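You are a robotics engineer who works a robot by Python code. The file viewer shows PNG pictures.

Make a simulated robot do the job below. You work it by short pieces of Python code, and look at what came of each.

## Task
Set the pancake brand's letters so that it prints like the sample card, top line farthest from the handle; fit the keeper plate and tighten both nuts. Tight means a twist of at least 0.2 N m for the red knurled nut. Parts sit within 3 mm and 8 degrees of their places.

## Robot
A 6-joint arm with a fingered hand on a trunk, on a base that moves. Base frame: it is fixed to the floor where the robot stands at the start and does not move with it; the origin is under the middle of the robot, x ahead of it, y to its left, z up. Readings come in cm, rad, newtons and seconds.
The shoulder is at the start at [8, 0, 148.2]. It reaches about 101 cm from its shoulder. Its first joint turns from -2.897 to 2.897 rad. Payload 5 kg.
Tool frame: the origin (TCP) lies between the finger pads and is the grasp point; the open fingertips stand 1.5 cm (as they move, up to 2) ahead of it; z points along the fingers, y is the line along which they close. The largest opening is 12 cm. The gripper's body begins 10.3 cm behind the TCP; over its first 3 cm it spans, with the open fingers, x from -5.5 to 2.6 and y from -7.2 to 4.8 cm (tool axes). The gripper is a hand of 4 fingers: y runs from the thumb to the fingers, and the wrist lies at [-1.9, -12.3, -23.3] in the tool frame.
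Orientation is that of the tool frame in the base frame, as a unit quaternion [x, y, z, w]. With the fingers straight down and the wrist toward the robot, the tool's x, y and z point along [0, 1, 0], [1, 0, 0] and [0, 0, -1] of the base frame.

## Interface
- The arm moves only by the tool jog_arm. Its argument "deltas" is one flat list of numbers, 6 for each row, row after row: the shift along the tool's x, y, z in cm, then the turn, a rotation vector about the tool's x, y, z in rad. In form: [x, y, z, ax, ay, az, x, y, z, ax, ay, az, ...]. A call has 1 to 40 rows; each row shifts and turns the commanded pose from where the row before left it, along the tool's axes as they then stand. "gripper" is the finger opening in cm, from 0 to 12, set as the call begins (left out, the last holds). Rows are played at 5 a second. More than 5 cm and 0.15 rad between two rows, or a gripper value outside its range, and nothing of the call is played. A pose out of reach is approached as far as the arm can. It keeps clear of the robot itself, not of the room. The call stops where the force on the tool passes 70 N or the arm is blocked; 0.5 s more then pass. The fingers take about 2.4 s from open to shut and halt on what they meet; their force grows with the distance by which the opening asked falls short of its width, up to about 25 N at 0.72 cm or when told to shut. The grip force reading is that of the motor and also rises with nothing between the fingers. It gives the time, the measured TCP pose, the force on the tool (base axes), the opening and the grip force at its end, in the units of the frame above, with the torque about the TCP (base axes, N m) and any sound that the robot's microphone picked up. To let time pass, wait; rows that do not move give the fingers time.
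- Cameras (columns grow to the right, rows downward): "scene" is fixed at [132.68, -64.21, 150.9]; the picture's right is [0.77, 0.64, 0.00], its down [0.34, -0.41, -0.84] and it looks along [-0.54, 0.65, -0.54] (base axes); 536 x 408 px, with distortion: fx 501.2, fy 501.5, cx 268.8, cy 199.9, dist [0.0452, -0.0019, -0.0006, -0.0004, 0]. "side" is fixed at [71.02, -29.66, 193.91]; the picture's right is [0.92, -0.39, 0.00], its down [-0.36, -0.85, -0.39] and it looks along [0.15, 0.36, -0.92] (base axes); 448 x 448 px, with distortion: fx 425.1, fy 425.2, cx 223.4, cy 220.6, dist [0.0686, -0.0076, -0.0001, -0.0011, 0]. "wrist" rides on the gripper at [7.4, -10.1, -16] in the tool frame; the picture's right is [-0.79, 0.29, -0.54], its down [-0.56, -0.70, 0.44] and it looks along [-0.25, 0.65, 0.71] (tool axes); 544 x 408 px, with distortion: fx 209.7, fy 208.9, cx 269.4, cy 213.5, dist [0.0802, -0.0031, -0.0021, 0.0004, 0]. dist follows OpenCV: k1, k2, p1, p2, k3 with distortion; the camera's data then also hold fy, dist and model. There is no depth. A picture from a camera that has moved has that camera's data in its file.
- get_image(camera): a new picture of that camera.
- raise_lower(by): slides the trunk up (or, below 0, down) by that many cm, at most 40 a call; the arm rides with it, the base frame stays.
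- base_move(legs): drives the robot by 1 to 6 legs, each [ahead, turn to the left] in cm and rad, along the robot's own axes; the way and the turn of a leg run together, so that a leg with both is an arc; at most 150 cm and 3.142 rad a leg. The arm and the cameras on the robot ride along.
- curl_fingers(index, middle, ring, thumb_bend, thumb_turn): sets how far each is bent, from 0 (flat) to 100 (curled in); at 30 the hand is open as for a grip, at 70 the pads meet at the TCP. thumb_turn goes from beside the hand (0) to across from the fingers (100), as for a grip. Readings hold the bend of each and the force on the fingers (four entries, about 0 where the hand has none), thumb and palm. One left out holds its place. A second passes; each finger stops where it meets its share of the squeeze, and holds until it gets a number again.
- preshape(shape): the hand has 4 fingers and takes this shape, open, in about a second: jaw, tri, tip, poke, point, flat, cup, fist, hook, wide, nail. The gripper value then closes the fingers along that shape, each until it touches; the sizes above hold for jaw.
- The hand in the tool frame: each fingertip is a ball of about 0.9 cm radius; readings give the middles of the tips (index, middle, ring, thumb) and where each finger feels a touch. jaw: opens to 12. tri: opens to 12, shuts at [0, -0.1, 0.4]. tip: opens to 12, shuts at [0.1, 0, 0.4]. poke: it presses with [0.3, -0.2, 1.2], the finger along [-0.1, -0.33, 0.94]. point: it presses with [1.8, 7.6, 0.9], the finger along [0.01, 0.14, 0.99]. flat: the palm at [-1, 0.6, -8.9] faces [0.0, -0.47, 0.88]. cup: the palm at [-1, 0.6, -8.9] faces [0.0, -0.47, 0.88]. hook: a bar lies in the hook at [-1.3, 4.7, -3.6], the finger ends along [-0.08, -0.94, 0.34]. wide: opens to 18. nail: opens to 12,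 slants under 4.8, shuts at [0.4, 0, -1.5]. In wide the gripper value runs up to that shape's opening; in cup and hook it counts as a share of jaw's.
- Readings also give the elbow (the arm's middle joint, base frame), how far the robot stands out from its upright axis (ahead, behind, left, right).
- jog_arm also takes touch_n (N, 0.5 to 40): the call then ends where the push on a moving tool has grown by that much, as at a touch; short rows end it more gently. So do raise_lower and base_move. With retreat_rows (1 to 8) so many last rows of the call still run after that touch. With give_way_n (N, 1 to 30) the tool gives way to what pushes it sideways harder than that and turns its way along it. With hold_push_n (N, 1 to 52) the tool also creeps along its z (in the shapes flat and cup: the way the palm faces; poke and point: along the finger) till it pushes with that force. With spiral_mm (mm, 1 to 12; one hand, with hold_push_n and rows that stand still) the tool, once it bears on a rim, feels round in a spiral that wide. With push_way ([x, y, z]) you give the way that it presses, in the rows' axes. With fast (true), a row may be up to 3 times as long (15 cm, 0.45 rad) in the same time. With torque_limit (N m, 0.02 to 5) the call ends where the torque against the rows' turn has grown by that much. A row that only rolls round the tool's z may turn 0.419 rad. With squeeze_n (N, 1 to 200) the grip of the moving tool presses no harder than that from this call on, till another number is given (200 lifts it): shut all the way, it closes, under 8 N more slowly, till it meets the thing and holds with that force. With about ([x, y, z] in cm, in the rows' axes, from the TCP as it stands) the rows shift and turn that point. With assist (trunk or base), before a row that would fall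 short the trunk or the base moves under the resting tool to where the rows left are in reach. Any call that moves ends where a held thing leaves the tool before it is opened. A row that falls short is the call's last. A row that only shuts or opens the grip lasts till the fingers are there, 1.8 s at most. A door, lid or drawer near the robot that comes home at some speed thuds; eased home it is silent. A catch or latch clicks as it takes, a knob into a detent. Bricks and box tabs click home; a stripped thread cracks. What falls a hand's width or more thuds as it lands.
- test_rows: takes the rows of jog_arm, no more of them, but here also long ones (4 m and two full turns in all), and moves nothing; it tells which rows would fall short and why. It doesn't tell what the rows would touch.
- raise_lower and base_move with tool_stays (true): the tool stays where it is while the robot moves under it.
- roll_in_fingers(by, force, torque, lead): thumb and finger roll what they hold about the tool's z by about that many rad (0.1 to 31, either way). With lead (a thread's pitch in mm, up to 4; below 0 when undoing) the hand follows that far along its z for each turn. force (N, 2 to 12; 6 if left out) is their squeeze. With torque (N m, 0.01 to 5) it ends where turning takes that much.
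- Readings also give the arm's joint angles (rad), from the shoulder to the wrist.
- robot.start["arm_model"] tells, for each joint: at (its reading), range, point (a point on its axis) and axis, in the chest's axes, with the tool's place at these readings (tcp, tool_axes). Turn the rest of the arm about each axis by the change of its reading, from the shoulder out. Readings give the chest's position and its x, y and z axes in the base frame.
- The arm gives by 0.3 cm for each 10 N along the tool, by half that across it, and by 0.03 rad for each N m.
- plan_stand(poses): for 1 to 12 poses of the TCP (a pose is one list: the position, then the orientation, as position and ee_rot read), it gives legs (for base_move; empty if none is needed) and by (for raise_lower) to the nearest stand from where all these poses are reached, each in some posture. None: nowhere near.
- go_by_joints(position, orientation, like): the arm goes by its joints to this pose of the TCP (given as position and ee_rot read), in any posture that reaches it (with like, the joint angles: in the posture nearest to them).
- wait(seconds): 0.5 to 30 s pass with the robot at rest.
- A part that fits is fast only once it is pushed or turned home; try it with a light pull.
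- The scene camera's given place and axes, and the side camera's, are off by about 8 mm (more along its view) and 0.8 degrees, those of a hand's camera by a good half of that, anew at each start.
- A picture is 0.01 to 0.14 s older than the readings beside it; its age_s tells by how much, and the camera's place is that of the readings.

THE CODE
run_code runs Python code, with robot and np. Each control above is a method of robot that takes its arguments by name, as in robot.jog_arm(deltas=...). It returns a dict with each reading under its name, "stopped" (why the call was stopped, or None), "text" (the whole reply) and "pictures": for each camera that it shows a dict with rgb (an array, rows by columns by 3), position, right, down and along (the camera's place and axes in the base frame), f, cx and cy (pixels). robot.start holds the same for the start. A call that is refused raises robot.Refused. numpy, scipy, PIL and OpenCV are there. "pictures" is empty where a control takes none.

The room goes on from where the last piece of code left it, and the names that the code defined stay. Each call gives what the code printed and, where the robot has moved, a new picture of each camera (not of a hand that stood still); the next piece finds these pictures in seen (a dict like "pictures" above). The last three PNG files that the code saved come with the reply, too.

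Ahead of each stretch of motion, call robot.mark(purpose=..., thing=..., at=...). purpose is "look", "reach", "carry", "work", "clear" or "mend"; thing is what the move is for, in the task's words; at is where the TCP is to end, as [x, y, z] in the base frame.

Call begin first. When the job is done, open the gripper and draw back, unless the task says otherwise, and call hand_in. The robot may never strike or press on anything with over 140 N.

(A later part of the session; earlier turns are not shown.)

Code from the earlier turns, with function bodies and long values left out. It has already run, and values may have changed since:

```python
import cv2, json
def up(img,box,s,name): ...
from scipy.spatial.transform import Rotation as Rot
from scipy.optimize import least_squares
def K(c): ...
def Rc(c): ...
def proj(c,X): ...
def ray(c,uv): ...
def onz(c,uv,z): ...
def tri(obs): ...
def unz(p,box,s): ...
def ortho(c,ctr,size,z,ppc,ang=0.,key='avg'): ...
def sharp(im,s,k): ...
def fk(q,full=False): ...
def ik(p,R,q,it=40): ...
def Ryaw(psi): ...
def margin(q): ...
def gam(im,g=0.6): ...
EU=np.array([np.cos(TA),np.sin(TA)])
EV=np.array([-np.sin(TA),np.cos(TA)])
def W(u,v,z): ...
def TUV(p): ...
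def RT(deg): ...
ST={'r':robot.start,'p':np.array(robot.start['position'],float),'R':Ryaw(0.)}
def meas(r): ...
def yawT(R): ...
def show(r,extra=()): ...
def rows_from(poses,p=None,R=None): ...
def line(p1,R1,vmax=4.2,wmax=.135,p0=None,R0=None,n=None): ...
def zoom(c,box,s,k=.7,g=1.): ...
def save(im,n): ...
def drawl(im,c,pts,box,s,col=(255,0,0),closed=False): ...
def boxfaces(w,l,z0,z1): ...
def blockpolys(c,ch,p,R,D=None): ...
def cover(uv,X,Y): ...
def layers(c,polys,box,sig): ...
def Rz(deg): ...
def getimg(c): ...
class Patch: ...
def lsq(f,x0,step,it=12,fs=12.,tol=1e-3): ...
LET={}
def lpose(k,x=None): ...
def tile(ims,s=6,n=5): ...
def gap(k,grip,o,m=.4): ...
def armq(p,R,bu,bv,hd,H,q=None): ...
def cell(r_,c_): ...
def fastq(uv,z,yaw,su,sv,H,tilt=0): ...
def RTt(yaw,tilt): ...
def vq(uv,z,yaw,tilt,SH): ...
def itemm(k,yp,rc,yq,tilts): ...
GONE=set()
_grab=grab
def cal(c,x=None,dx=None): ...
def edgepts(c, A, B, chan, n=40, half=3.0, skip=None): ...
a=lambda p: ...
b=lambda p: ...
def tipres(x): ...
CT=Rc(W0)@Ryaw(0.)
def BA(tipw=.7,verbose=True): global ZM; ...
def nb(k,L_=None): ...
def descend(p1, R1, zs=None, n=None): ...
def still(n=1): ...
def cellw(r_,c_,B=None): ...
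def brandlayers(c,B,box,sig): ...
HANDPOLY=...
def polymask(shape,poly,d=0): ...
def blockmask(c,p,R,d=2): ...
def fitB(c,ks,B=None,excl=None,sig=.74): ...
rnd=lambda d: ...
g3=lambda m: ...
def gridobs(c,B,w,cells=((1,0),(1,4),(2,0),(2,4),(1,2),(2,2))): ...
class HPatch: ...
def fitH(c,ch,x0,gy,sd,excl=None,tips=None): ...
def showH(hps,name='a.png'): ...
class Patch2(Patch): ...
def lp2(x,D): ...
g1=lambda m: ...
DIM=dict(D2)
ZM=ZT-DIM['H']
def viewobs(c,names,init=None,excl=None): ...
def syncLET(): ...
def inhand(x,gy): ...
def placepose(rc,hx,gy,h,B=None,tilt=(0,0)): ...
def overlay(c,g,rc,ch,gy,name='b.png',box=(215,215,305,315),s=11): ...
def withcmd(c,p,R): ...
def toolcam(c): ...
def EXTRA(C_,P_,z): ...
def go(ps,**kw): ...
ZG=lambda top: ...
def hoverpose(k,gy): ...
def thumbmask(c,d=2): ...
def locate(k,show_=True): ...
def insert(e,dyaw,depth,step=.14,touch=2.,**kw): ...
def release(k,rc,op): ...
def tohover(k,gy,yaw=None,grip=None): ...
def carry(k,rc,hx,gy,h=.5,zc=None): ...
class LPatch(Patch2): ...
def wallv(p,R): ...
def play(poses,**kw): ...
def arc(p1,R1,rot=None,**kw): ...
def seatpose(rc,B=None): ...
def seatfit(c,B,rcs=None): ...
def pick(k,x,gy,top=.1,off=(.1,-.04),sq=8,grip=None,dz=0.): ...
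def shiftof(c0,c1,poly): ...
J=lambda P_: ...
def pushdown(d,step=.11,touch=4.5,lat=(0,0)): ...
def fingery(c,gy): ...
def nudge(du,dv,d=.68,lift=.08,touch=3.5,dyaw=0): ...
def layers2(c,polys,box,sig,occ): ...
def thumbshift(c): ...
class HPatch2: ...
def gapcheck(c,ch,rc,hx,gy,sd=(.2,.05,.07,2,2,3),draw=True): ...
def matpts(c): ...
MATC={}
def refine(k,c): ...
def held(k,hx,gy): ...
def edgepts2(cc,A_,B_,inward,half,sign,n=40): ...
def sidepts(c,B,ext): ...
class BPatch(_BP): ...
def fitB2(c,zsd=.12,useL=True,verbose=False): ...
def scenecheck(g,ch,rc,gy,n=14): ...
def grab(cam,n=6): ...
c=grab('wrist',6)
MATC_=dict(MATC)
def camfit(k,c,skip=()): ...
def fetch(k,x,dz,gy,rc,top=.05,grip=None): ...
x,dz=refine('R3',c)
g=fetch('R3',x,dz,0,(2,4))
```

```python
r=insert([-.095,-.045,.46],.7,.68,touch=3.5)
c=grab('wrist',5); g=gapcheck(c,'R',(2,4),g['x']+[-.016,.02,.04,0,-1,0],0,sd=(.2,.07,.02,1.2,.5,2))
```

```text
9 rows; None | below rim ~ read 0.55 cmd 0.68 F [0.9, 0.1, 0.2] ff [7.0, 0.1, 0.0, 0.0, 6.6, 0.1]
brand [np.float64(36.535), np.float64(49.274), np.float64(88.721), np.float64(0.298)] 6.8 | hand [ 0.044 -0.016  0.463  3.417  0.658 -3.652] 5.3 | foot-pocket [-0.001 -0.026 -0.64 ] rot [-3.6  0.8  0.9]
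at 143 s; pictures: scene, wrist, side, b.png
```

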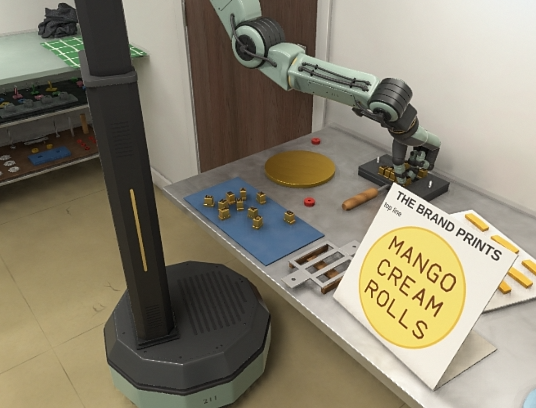

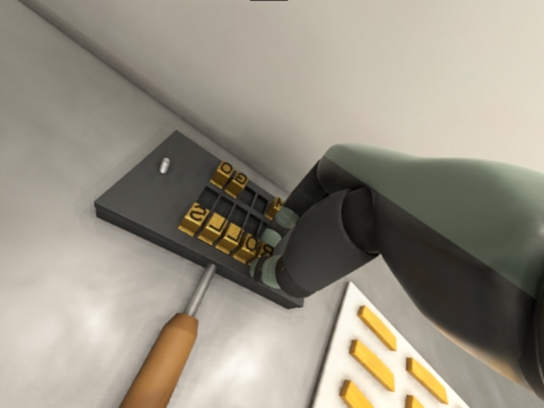

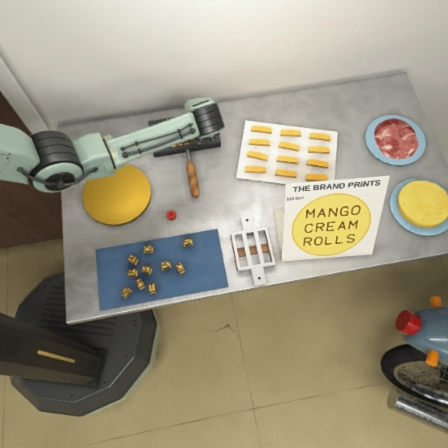

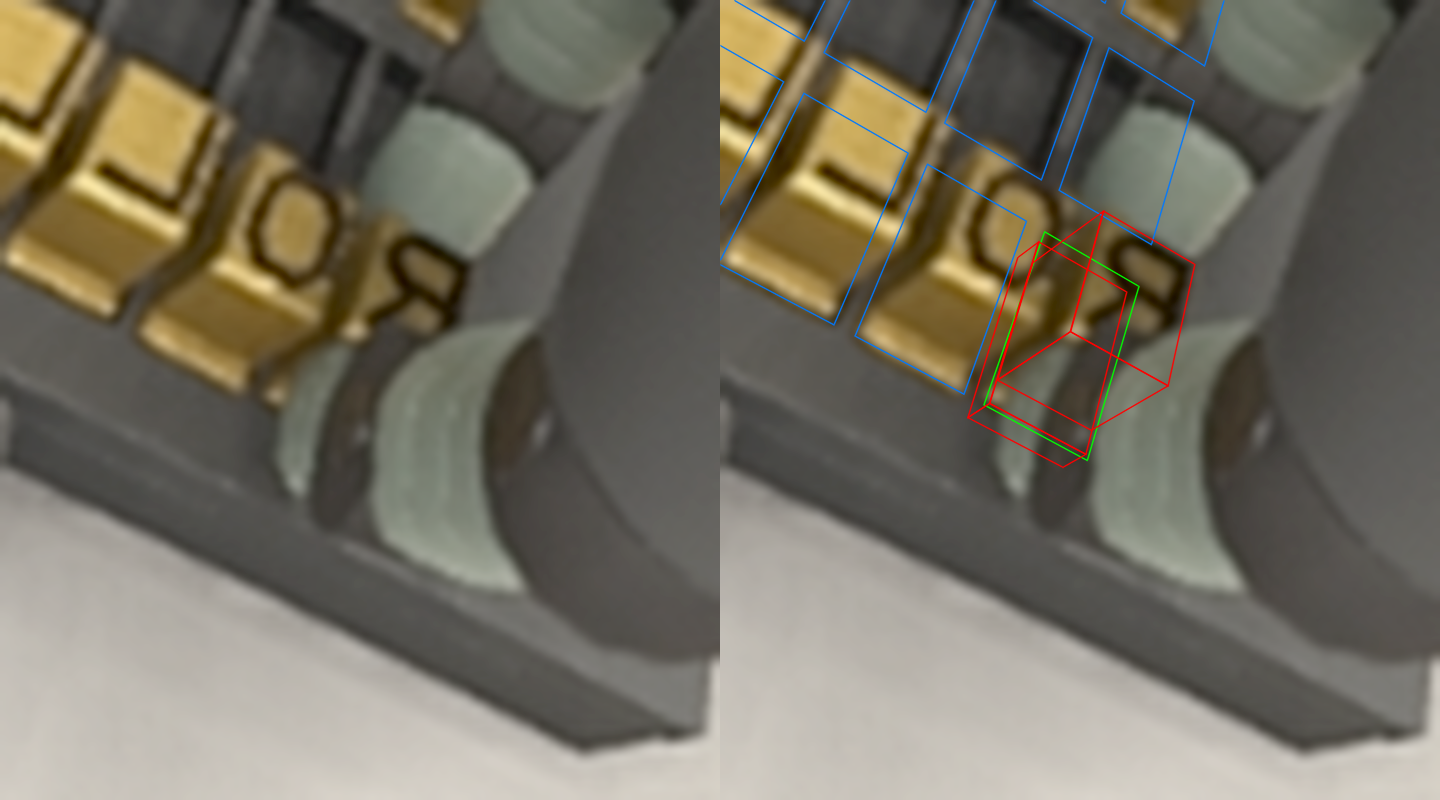

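```python
release('R3',(2,4),2.1)
LET['N'][2]-=180
x,rms,c=tohover('N',0); x,dz=refine('N',c); show(ST['r']); print(TUV(ST['p']))
```

```text
None 2.12 [1.443, -0.36, 0.0, 2.098, -0.201, -1.124, 0.335]
N [ 20.85    9.694 -27.648] shift [0.06 0.05 0.7 ] rms 8.2
['A5', 'A11', 'K', 'E', 'C', 'B'] [] dz -0.121 res 0.02 direct [ 20.888   9.626 -27.648] 8 from map [ 20.894   9.617 -28.483]
t 148.7 stop None uvz [20.648  9.709 92.07 ] yaw -28.3 zax [-0.002  0.004 -1.   ] F [-0.1, -0.8, 0.3] open 2.12 grip 0.1 ff [0.0, 0.0, 0.1, 0.0, 0.0, 0.0]
[20.787  9.643 91.955]
at 149 s; pictures: scene, wrist, side, a.png
```

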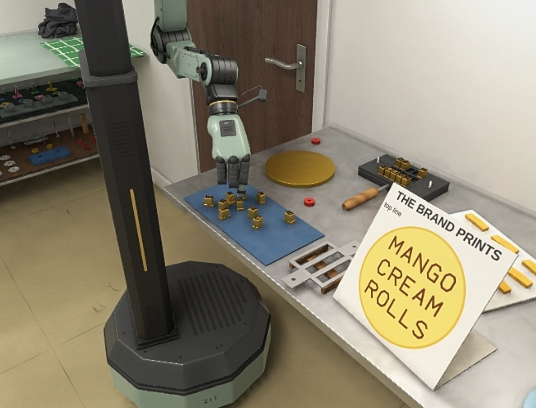

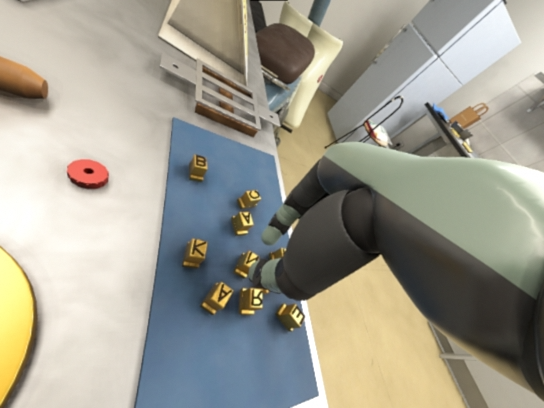

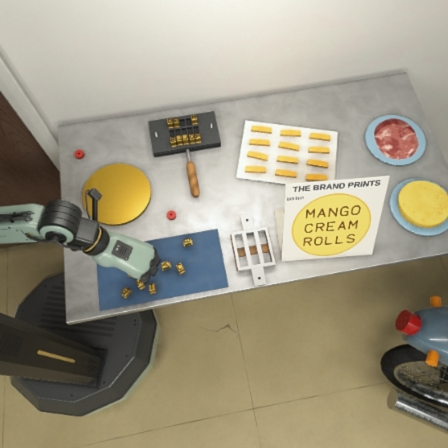

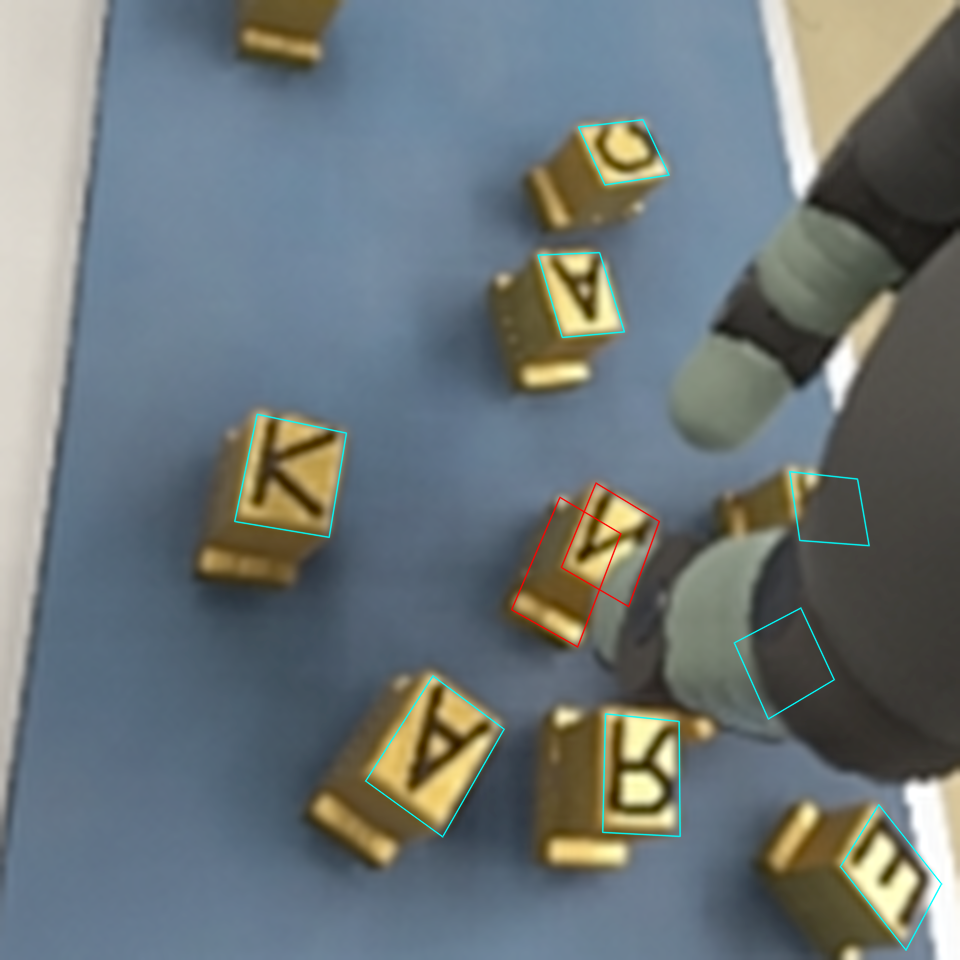

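```python
g=fetch('N',x,dz,0,(0,2),top=.15)
```

```text
z read-cmd 0.1 open 1.56 ff [7.1, 0.1, 0.0, 0.0, 7.1, 0.0] tips [0.22, 1.51, 0.43] [0.03, -1.73, 0.29] touch [[0.17, 0.89, 0.45], None, None, [0.04, -0.85, 0.27]] None
planned z 0.55 seen z 0.5 map shift [ 0.159 -0.064]
held [ 0.084 -0.02   0.532 -0.269  0.161 -1.067] 9.6
stop None open 1.57 ff [7.0, 0.0, 0.0, 0.0, 6.8, 0.0] tips [0.22, 1.51, 0.43] [0.03, -1.73, 0.29] touch [[0.17, 0.87, 0.51], None, None, [0.01, -0.88, 0.31]]
touch mid y 0.008
brand [np.float64(36.536), np.float64(49.28), np.float64(88.716), np.float64(0.421)] 10.7 | hand [ 0.079 -0.058  0.552  1.424  0.693 -1.521] 6.3 | foot-pocket [-0.094 -0.046  0.539] rot [-1.6  0.5  0.7]
   edges {'L': (40, -0.004), 'R': (25, 0.005), 'N': (34, 0.019), 'F': (13, 0.002)} letters {(0, 0): [-0.03, 0.05], (2, 2): [-0.01, 0.04], (2, 1): [0.04, 0.07], (0, 1): [0.01, -0.0], (2, 0): [0.0, -0.03], (2, 3): [0.06, -0.01], (2, 4): [0.02, -0.02]}
scene: shift px [-0.036 -0.049] lower by -0.056 +- 0.062 rms 4.2 -> e [-0.116 -0.077  0.595]
at 156 s; pictures: scene, wrist, side, b.png, a.png, c.png
```

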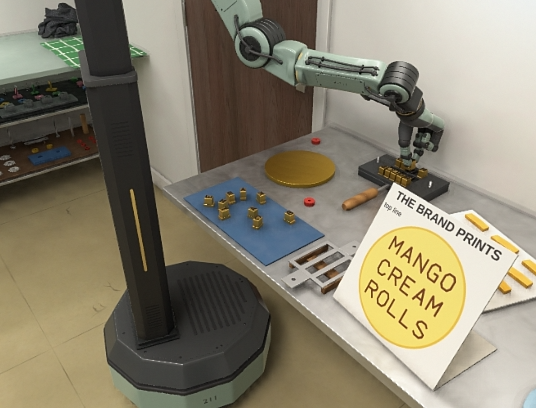

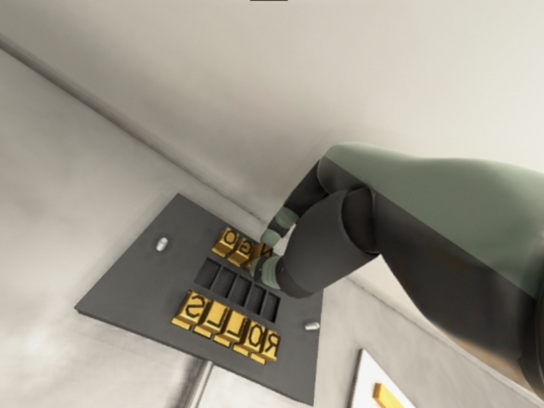

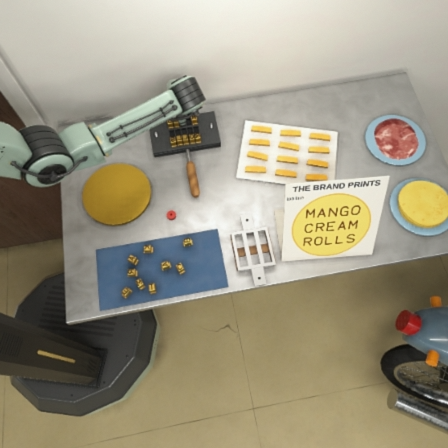

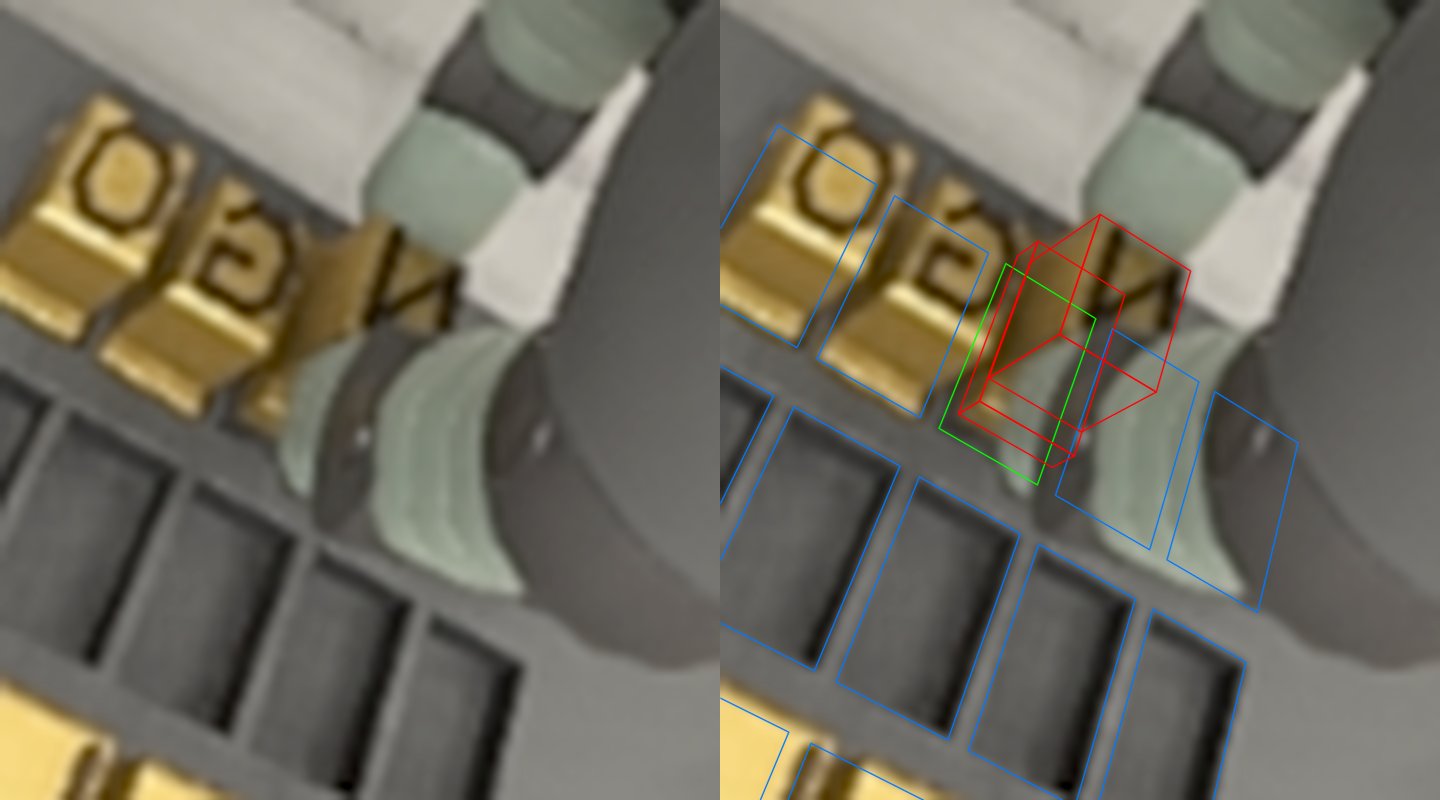

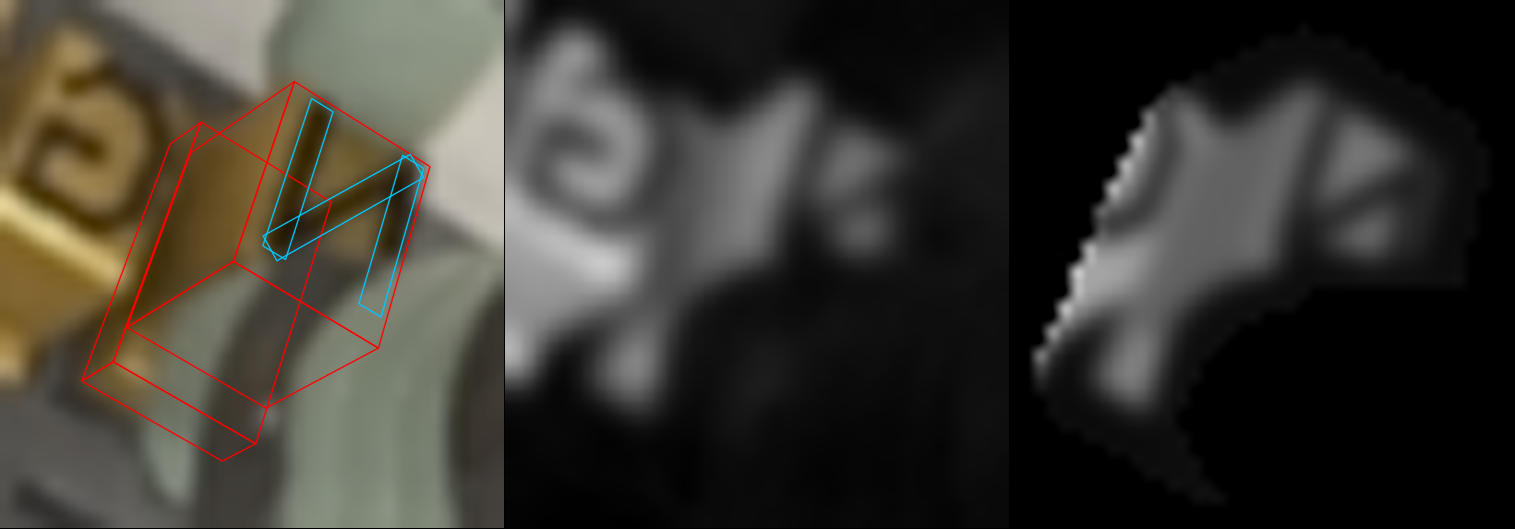

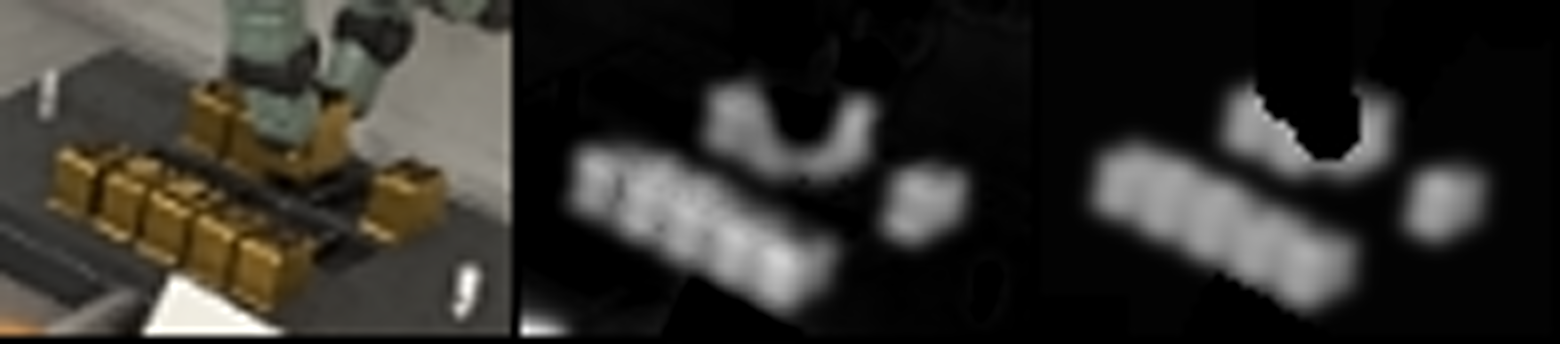

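```python
r=insert([-.095,-.06,.55],.4,.68,touch=3.5)
c=grab('wrist',5); g=gapcheck(c,'N',(0,2),g['x'],0,sd=(.2,.07,.02,1.2,.5,2))
```

```text
9 rows; None | below rim ~ read 0.57 cmd 0.68 F [-0.3, 0.0, -0.7] ff [7.0, 0.1, 0.1, 0.0, 7.4, 0.1]
brand [np.float64(36.52), np.float64(49.272), np.float64(88.71), np.float64(0.227)] 10.7 | hand [ 0.093 -0.063  0.557  2.221  0.267 -2.554] 5.6 | foot-pocket [ 0.004 -0.007 -0.689] rot [-2.4  0.1  1.7]
at 158 s; pictures: scene, wrist, side, b.png
```

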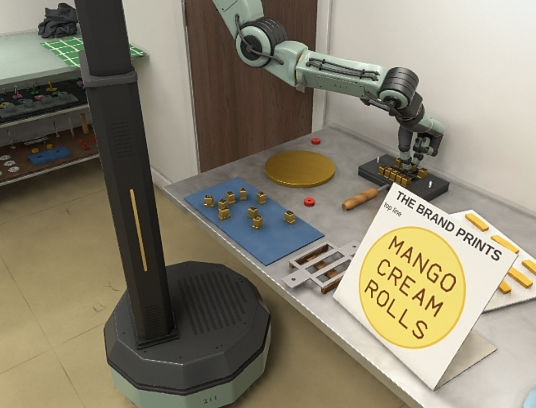

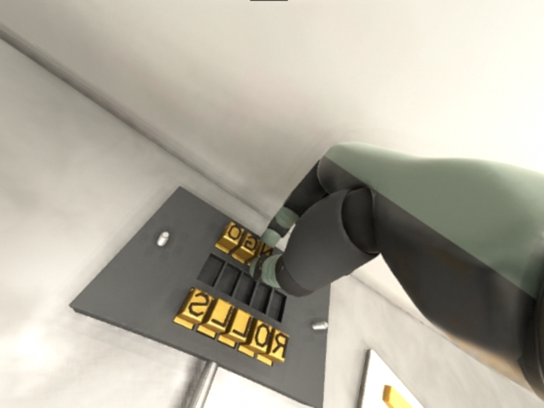

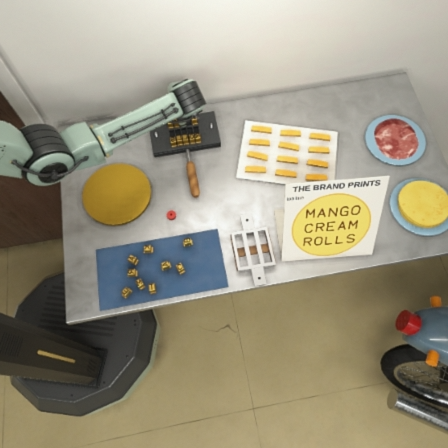

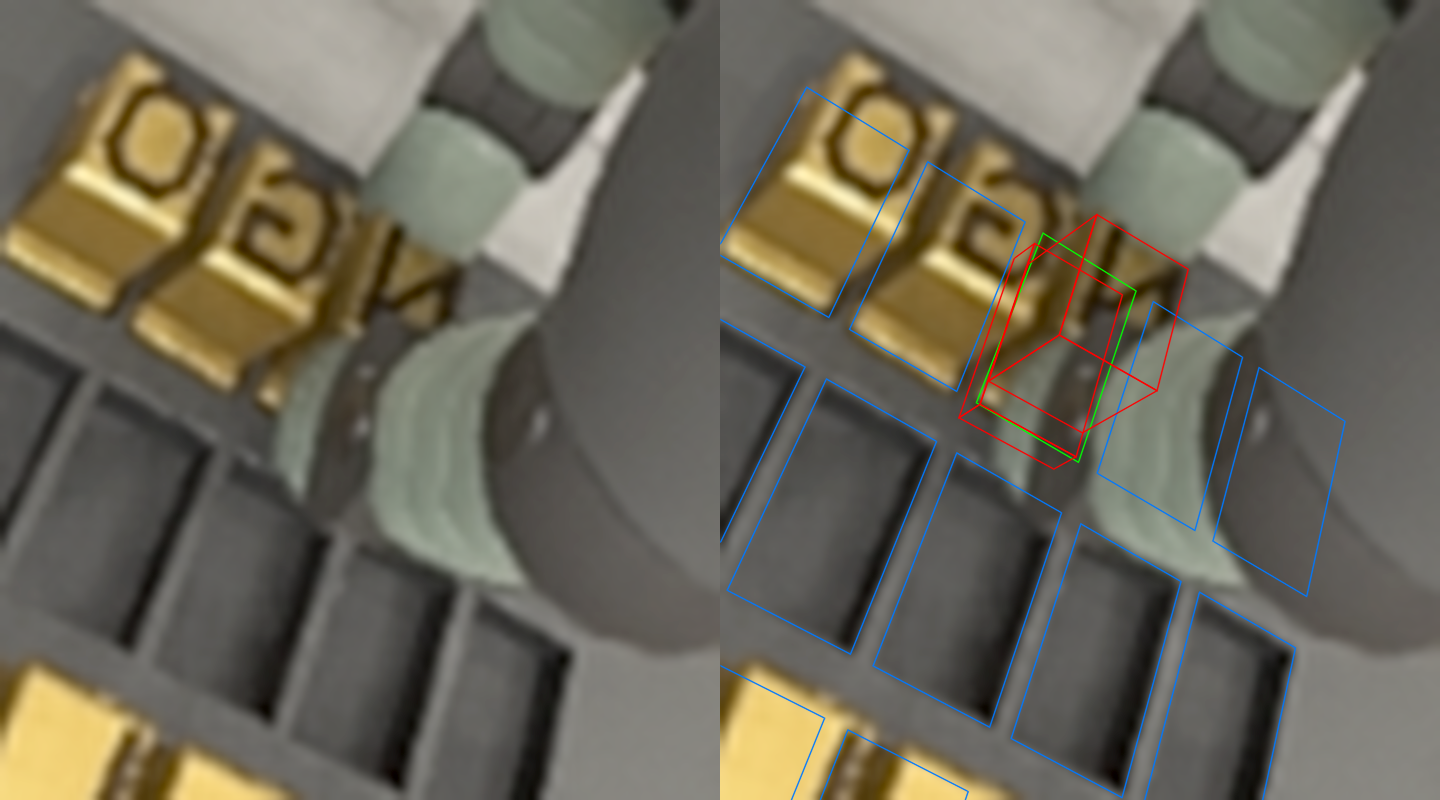

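```python
release('N',(0,2),2.0)
x,rms,c=tohover('E',90); x,dz=refine('E',c); show(ST['r']); print(TUV(ST['p']))
```

```text
None 1.9 [1.508, -0.436, 0.0, 2.149, -0.394, -1.196, 0.682]
E [15.359  4.785 39.933] shift [0.19 0.11 0.43] rms 10.2
['M7', 'R4', 'T', 'A5', 'A11', 'K', 'C', 'B'] [] dz -0.171 res 0.02 direct [15.372  4.676 39.933] 10 from map [15.369  4.675 39.306]
t 165.1 stop None uvz [15.002  4.637 92.18 ] yaw -50.7 zax [-0.002 -0.    -1.   ] F [-0.9, 0.1, -0.5] open 1.9 grip 0.1 ff [0.0, 0.0, 0.0, 0.1, 0.0, 0.1]
[15.171  4.677 91.955]
at 165 s; pictures: scene, wrist, side, a.png
```

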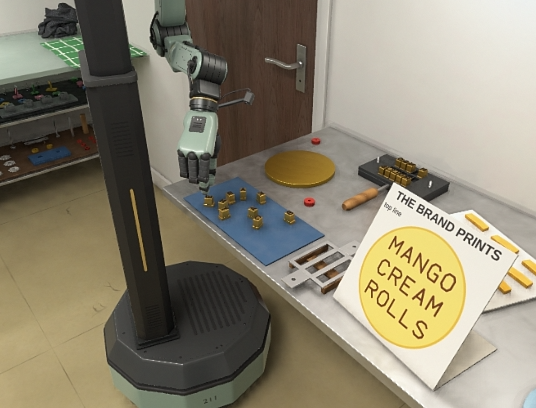

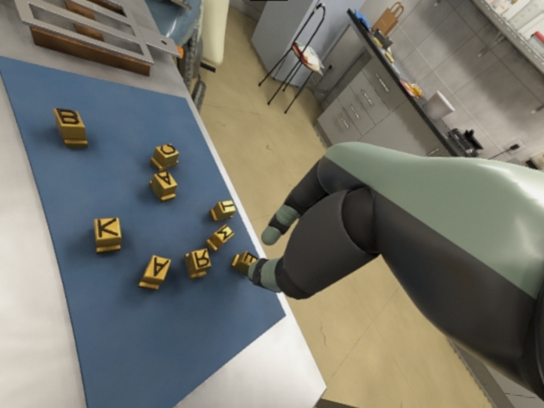

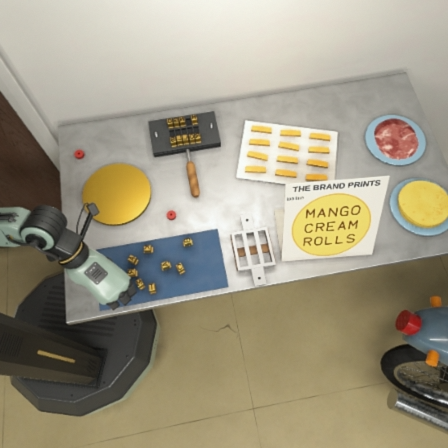

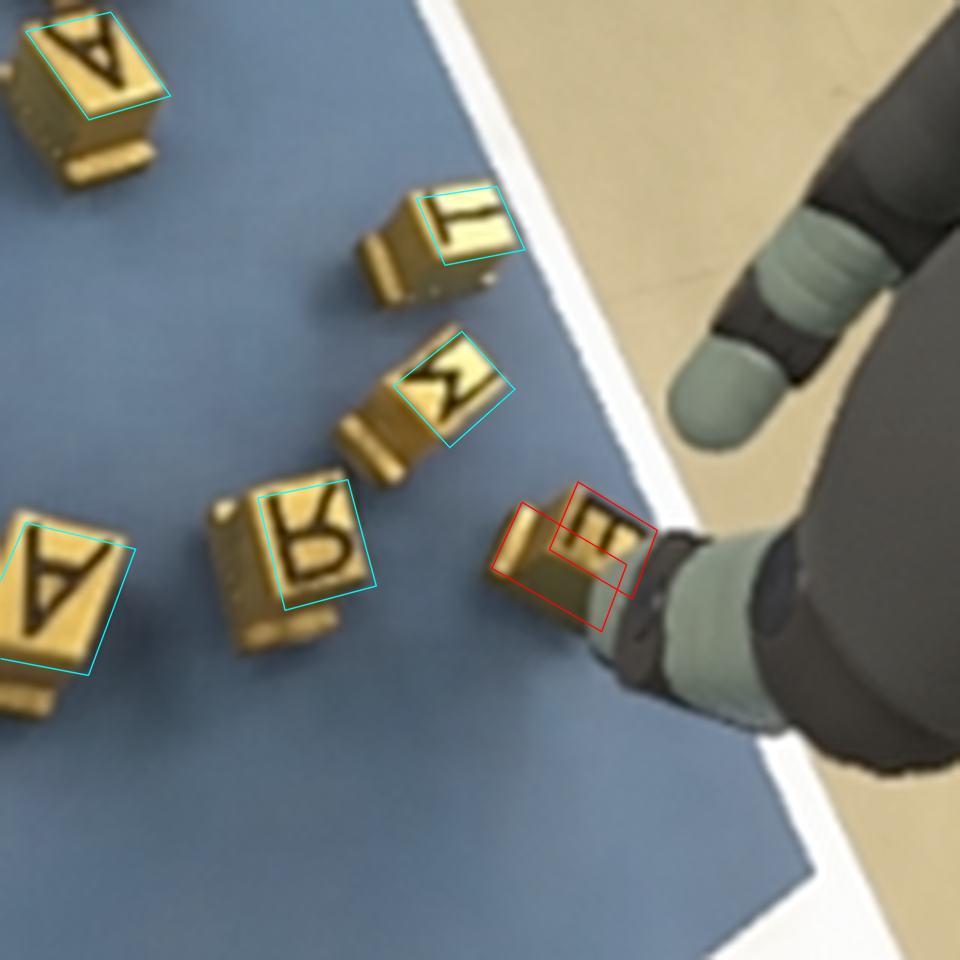

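```python
g=fetch('E',x,dz,90,(1,2),top=.15)
```

```text
z read-cmd 0.15 open 1.03 ff [7.3, 0.0, 0.0, 0.0, 7.3, 0.0] tips [0.21, 1.28, 0.59] [-0.02, -1.55, 0.35] touch [[0.23, 0.74, 0.48], None, None, [-0.03, -0.68, 0.24]] None
planned z 0.55 seen z 0.52 map shift [ 0.143 -0.023]
held [ 0.017 -0.032  0.548  0.239  1.394 -3.919] 11.5
stop None open 1.01 ff [7.1, 0.0, 0.0, 0.1, 7.0, 0.0] tips [0.21, 1.28, 0.59] [-0.02, -1.55, 0.35] touch [[0.22, 0.73, 0.45], None, None, [-0.04, -0.76, 0.31]]
touch mid y 0.007
brand [np.float64(36.475), np.float64(49.458), np.float64(88.738), np.float64(0.335)] 21.3 | hand [ 0.056 -0.034  0.541  2.972  0.337 -5.647] 3.9 | foot-pocket [-0.074 -0.134  0.545] rot [0.2 2.9 2.7]
   edges {'L': (40, -0.005), 'R': (19, -0.003), 'N': (12, 0.023), 'F': (32, 0.015)} letters {(0, 0): [0.0, -0.02], (0, 4): [-0.0, 0.0], (0, 1): [0.05, -0.07], (2, 0): [0.01, -0.09], (0, 2): [-0.0, -0.0]}
scene: shift px [ 0.007 -0.122] lower by -0.146 +- 0.13 rms 4.6 -> e [-0.154 -0.074  0.691]
at 172 s; pictures: scene, wrist, side, b.png, a.png, c.png
```

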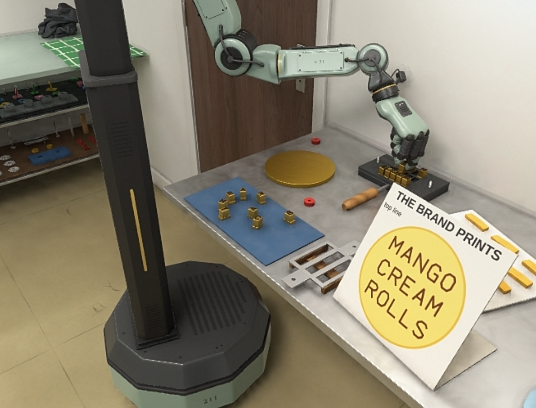

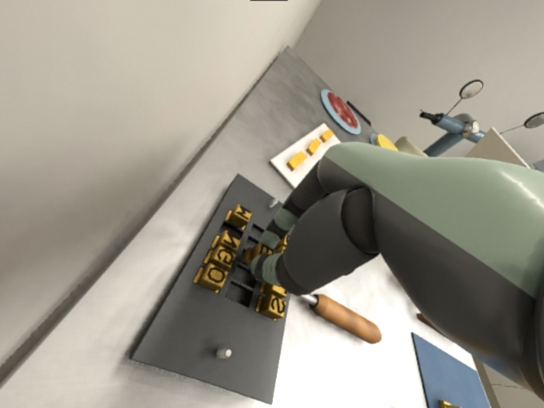

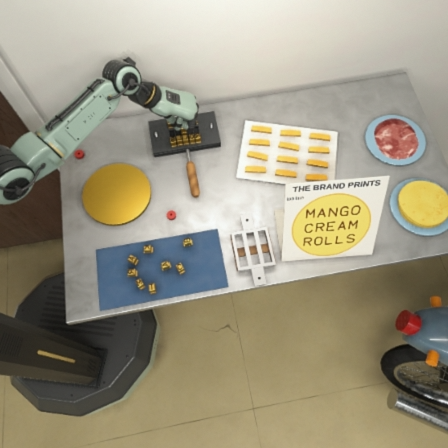

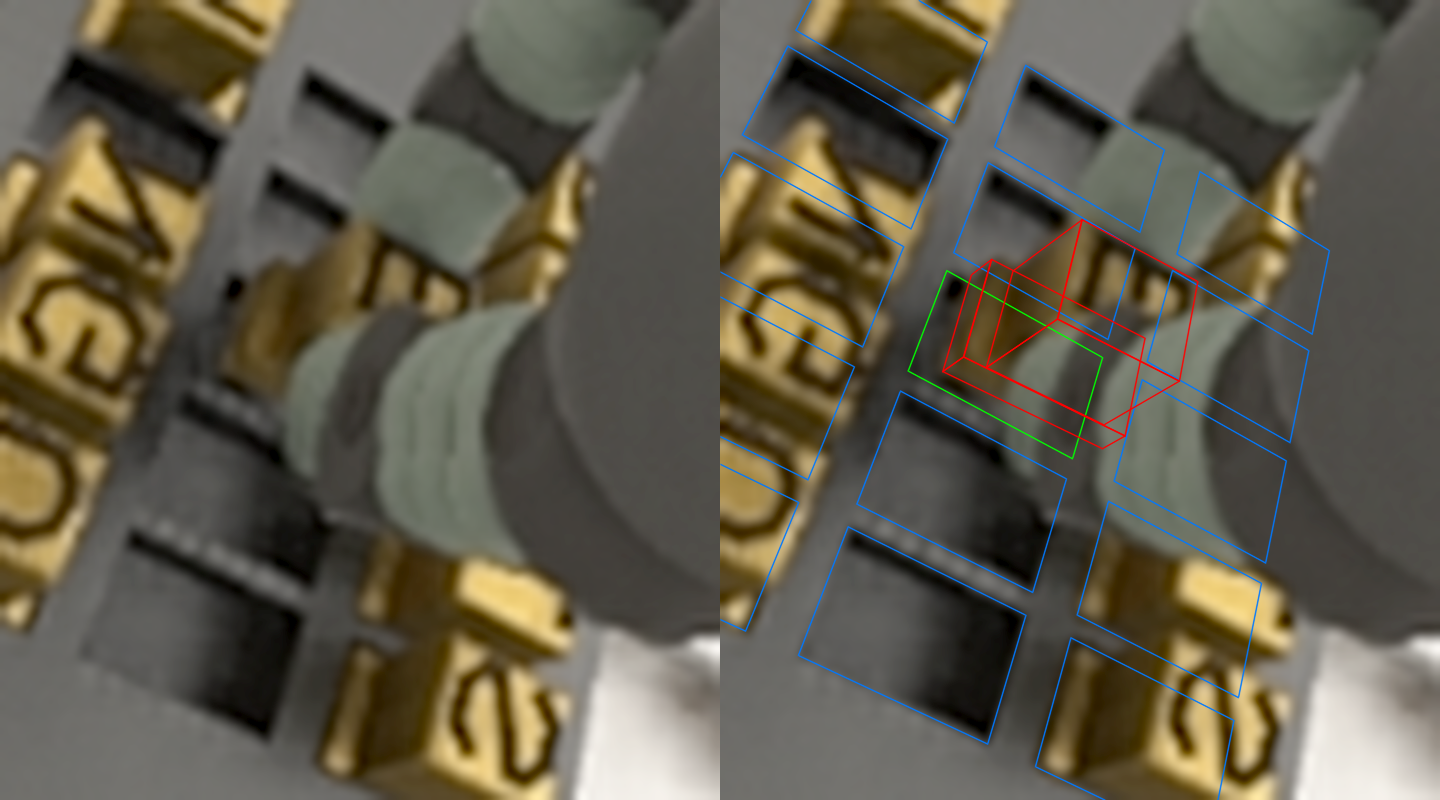

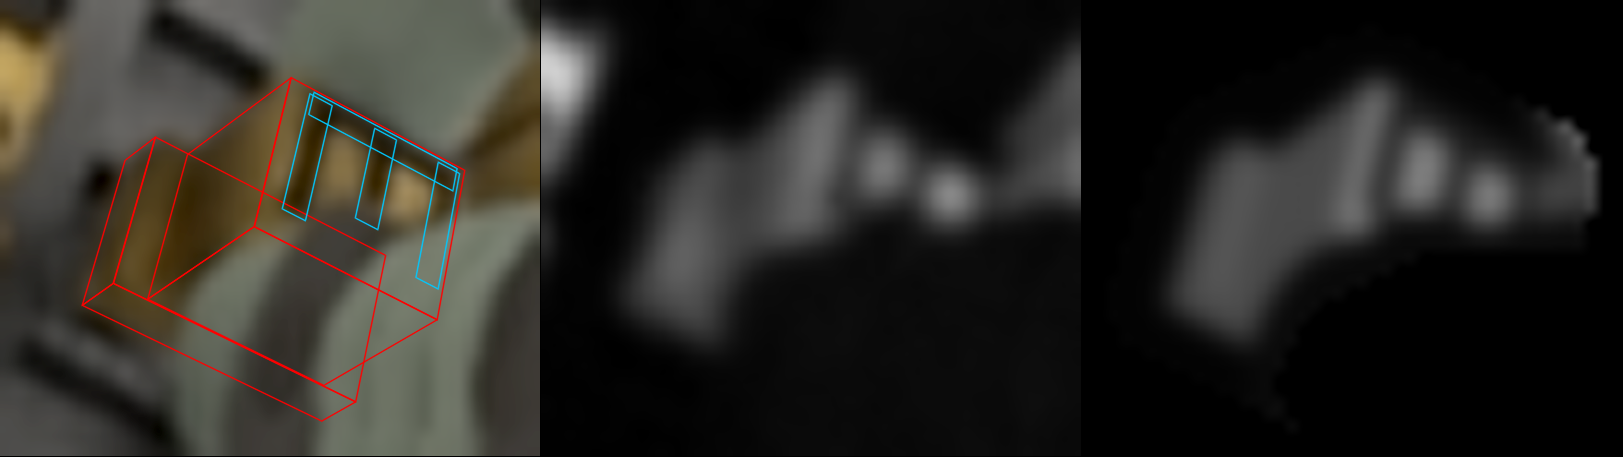

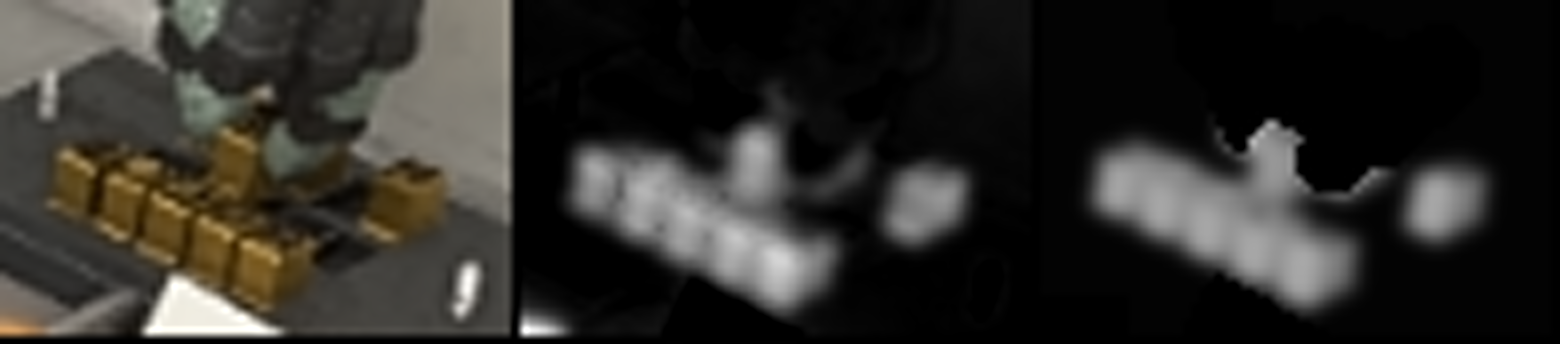

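```python
r=insert([-.075,-.12,.57],2.1,.66,touch=3.5)
c=grab('wrist',5); g=gapcheck(c,'E',(1,2),g['x'],90,sd=(.2,.07,.02,1.2,.5,2))
```

```text
9 rows; stopped in row 7: the force on the tool changed by as much as was asked; the commanded pose now lies on the row's line, as far along as the tool got | below rim ~ read -0.13 cmd 0.14 F [-0.4, 0.0, 0.4] ff [8.1, 0.0, 0.0, 0.0, 8.1, 0.0]
brand [np.float64(36.461), np.float64(49.425), np.float64(88.614), np.float64(0.243)] 22.2 | hand [ 0.074  0.011  0.536  4.421 -0.014 -4.15 ] 3.5 | foot-pocket [ 0.019  0.032 -0.034] rot [-0.   4.3 -0.8]
at 174 s; pictures: scene, wrist, side, b.png
```

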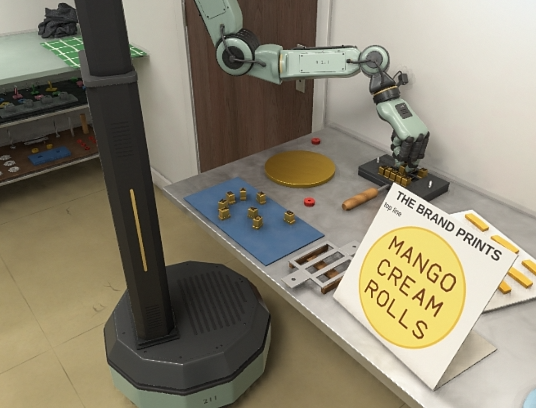

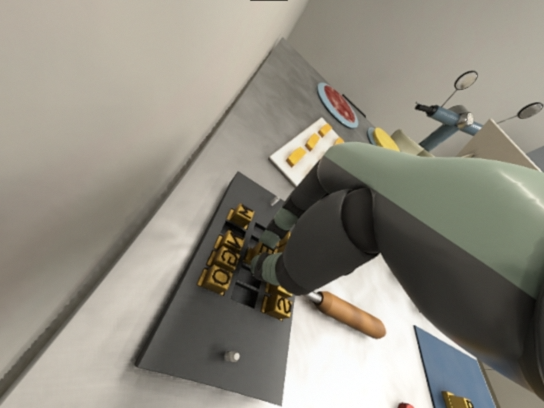

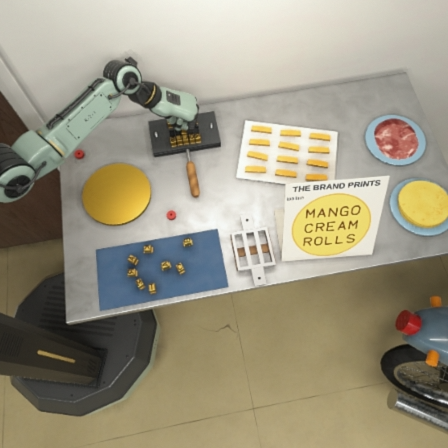

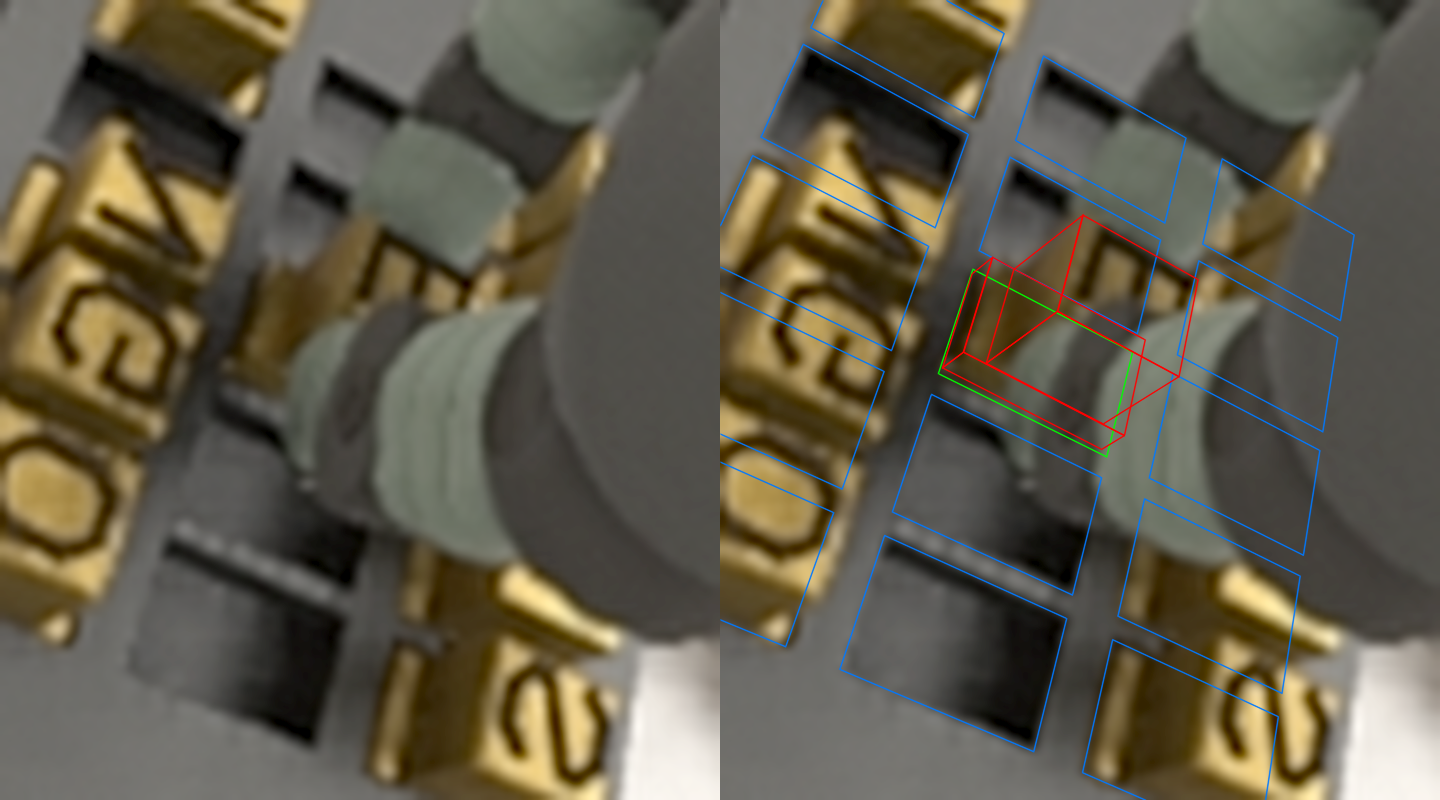

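```python
print(ST['r']['touch'],ST['r']['moment'])
c2=grab('wrist',16); g=gapcheck(c2,'E',(1,2),g['x'],90,sd=(.2,.07,.02,3,3,4),draw=False)
box=(234,234,280,274); im=zoom(c2,box,20,k=.5,g=.5).copy(); im2=im.copy(); cc=cal(c2); B=g['B']; Rb=Rz(90+B['a']); a_,b_=B['w']/2,B['l']/2
for rc in((1,1),(1,2),(1,3)): drawl(im2,cc,cellw(*rc,B)+np.array([(-a_,-b_,0),(a_,-b_,0),(a_,b_,0),(-a_,b_,0)])@Rb.T,np.array(box[:2]),20,(0,255,0),True)
for k,f in blockpolys(cc,'E',cellw(1,2,B),Rb): drawl(im2,cc,f,np.array(box[:2]),20,(255,0,0),True)
save(np.hstack([im,im2]),'a.png'); showH([(g['hp'],g['x'])],'b.png'); scenecheck(g,'E',(1,2),90)
```

```text
[[0.25, 0.81, 0.52], None, None, [0.07, -0.71, 0.37]] [0.04, 0.02, 0.0]
brand [np.float64(36.461), np.float64(49.425), np.float64(88.614), np.float64(0.242)] 22.1 | hand [ 0.067  0.015  0.533  5.417 -1.141 -3.068] 3.3 | foot-pocket [-0.011 -0.007 -0.027] rot [-1.1  5.3 -1.9]
scene: shift px [ 0.005 -0.111] lower by -0.104 +- 0.176 rms 4.5 -> e [-0.067  0.038  0.078]
at 174 s; pictures: a.png, b.png, c.png
```

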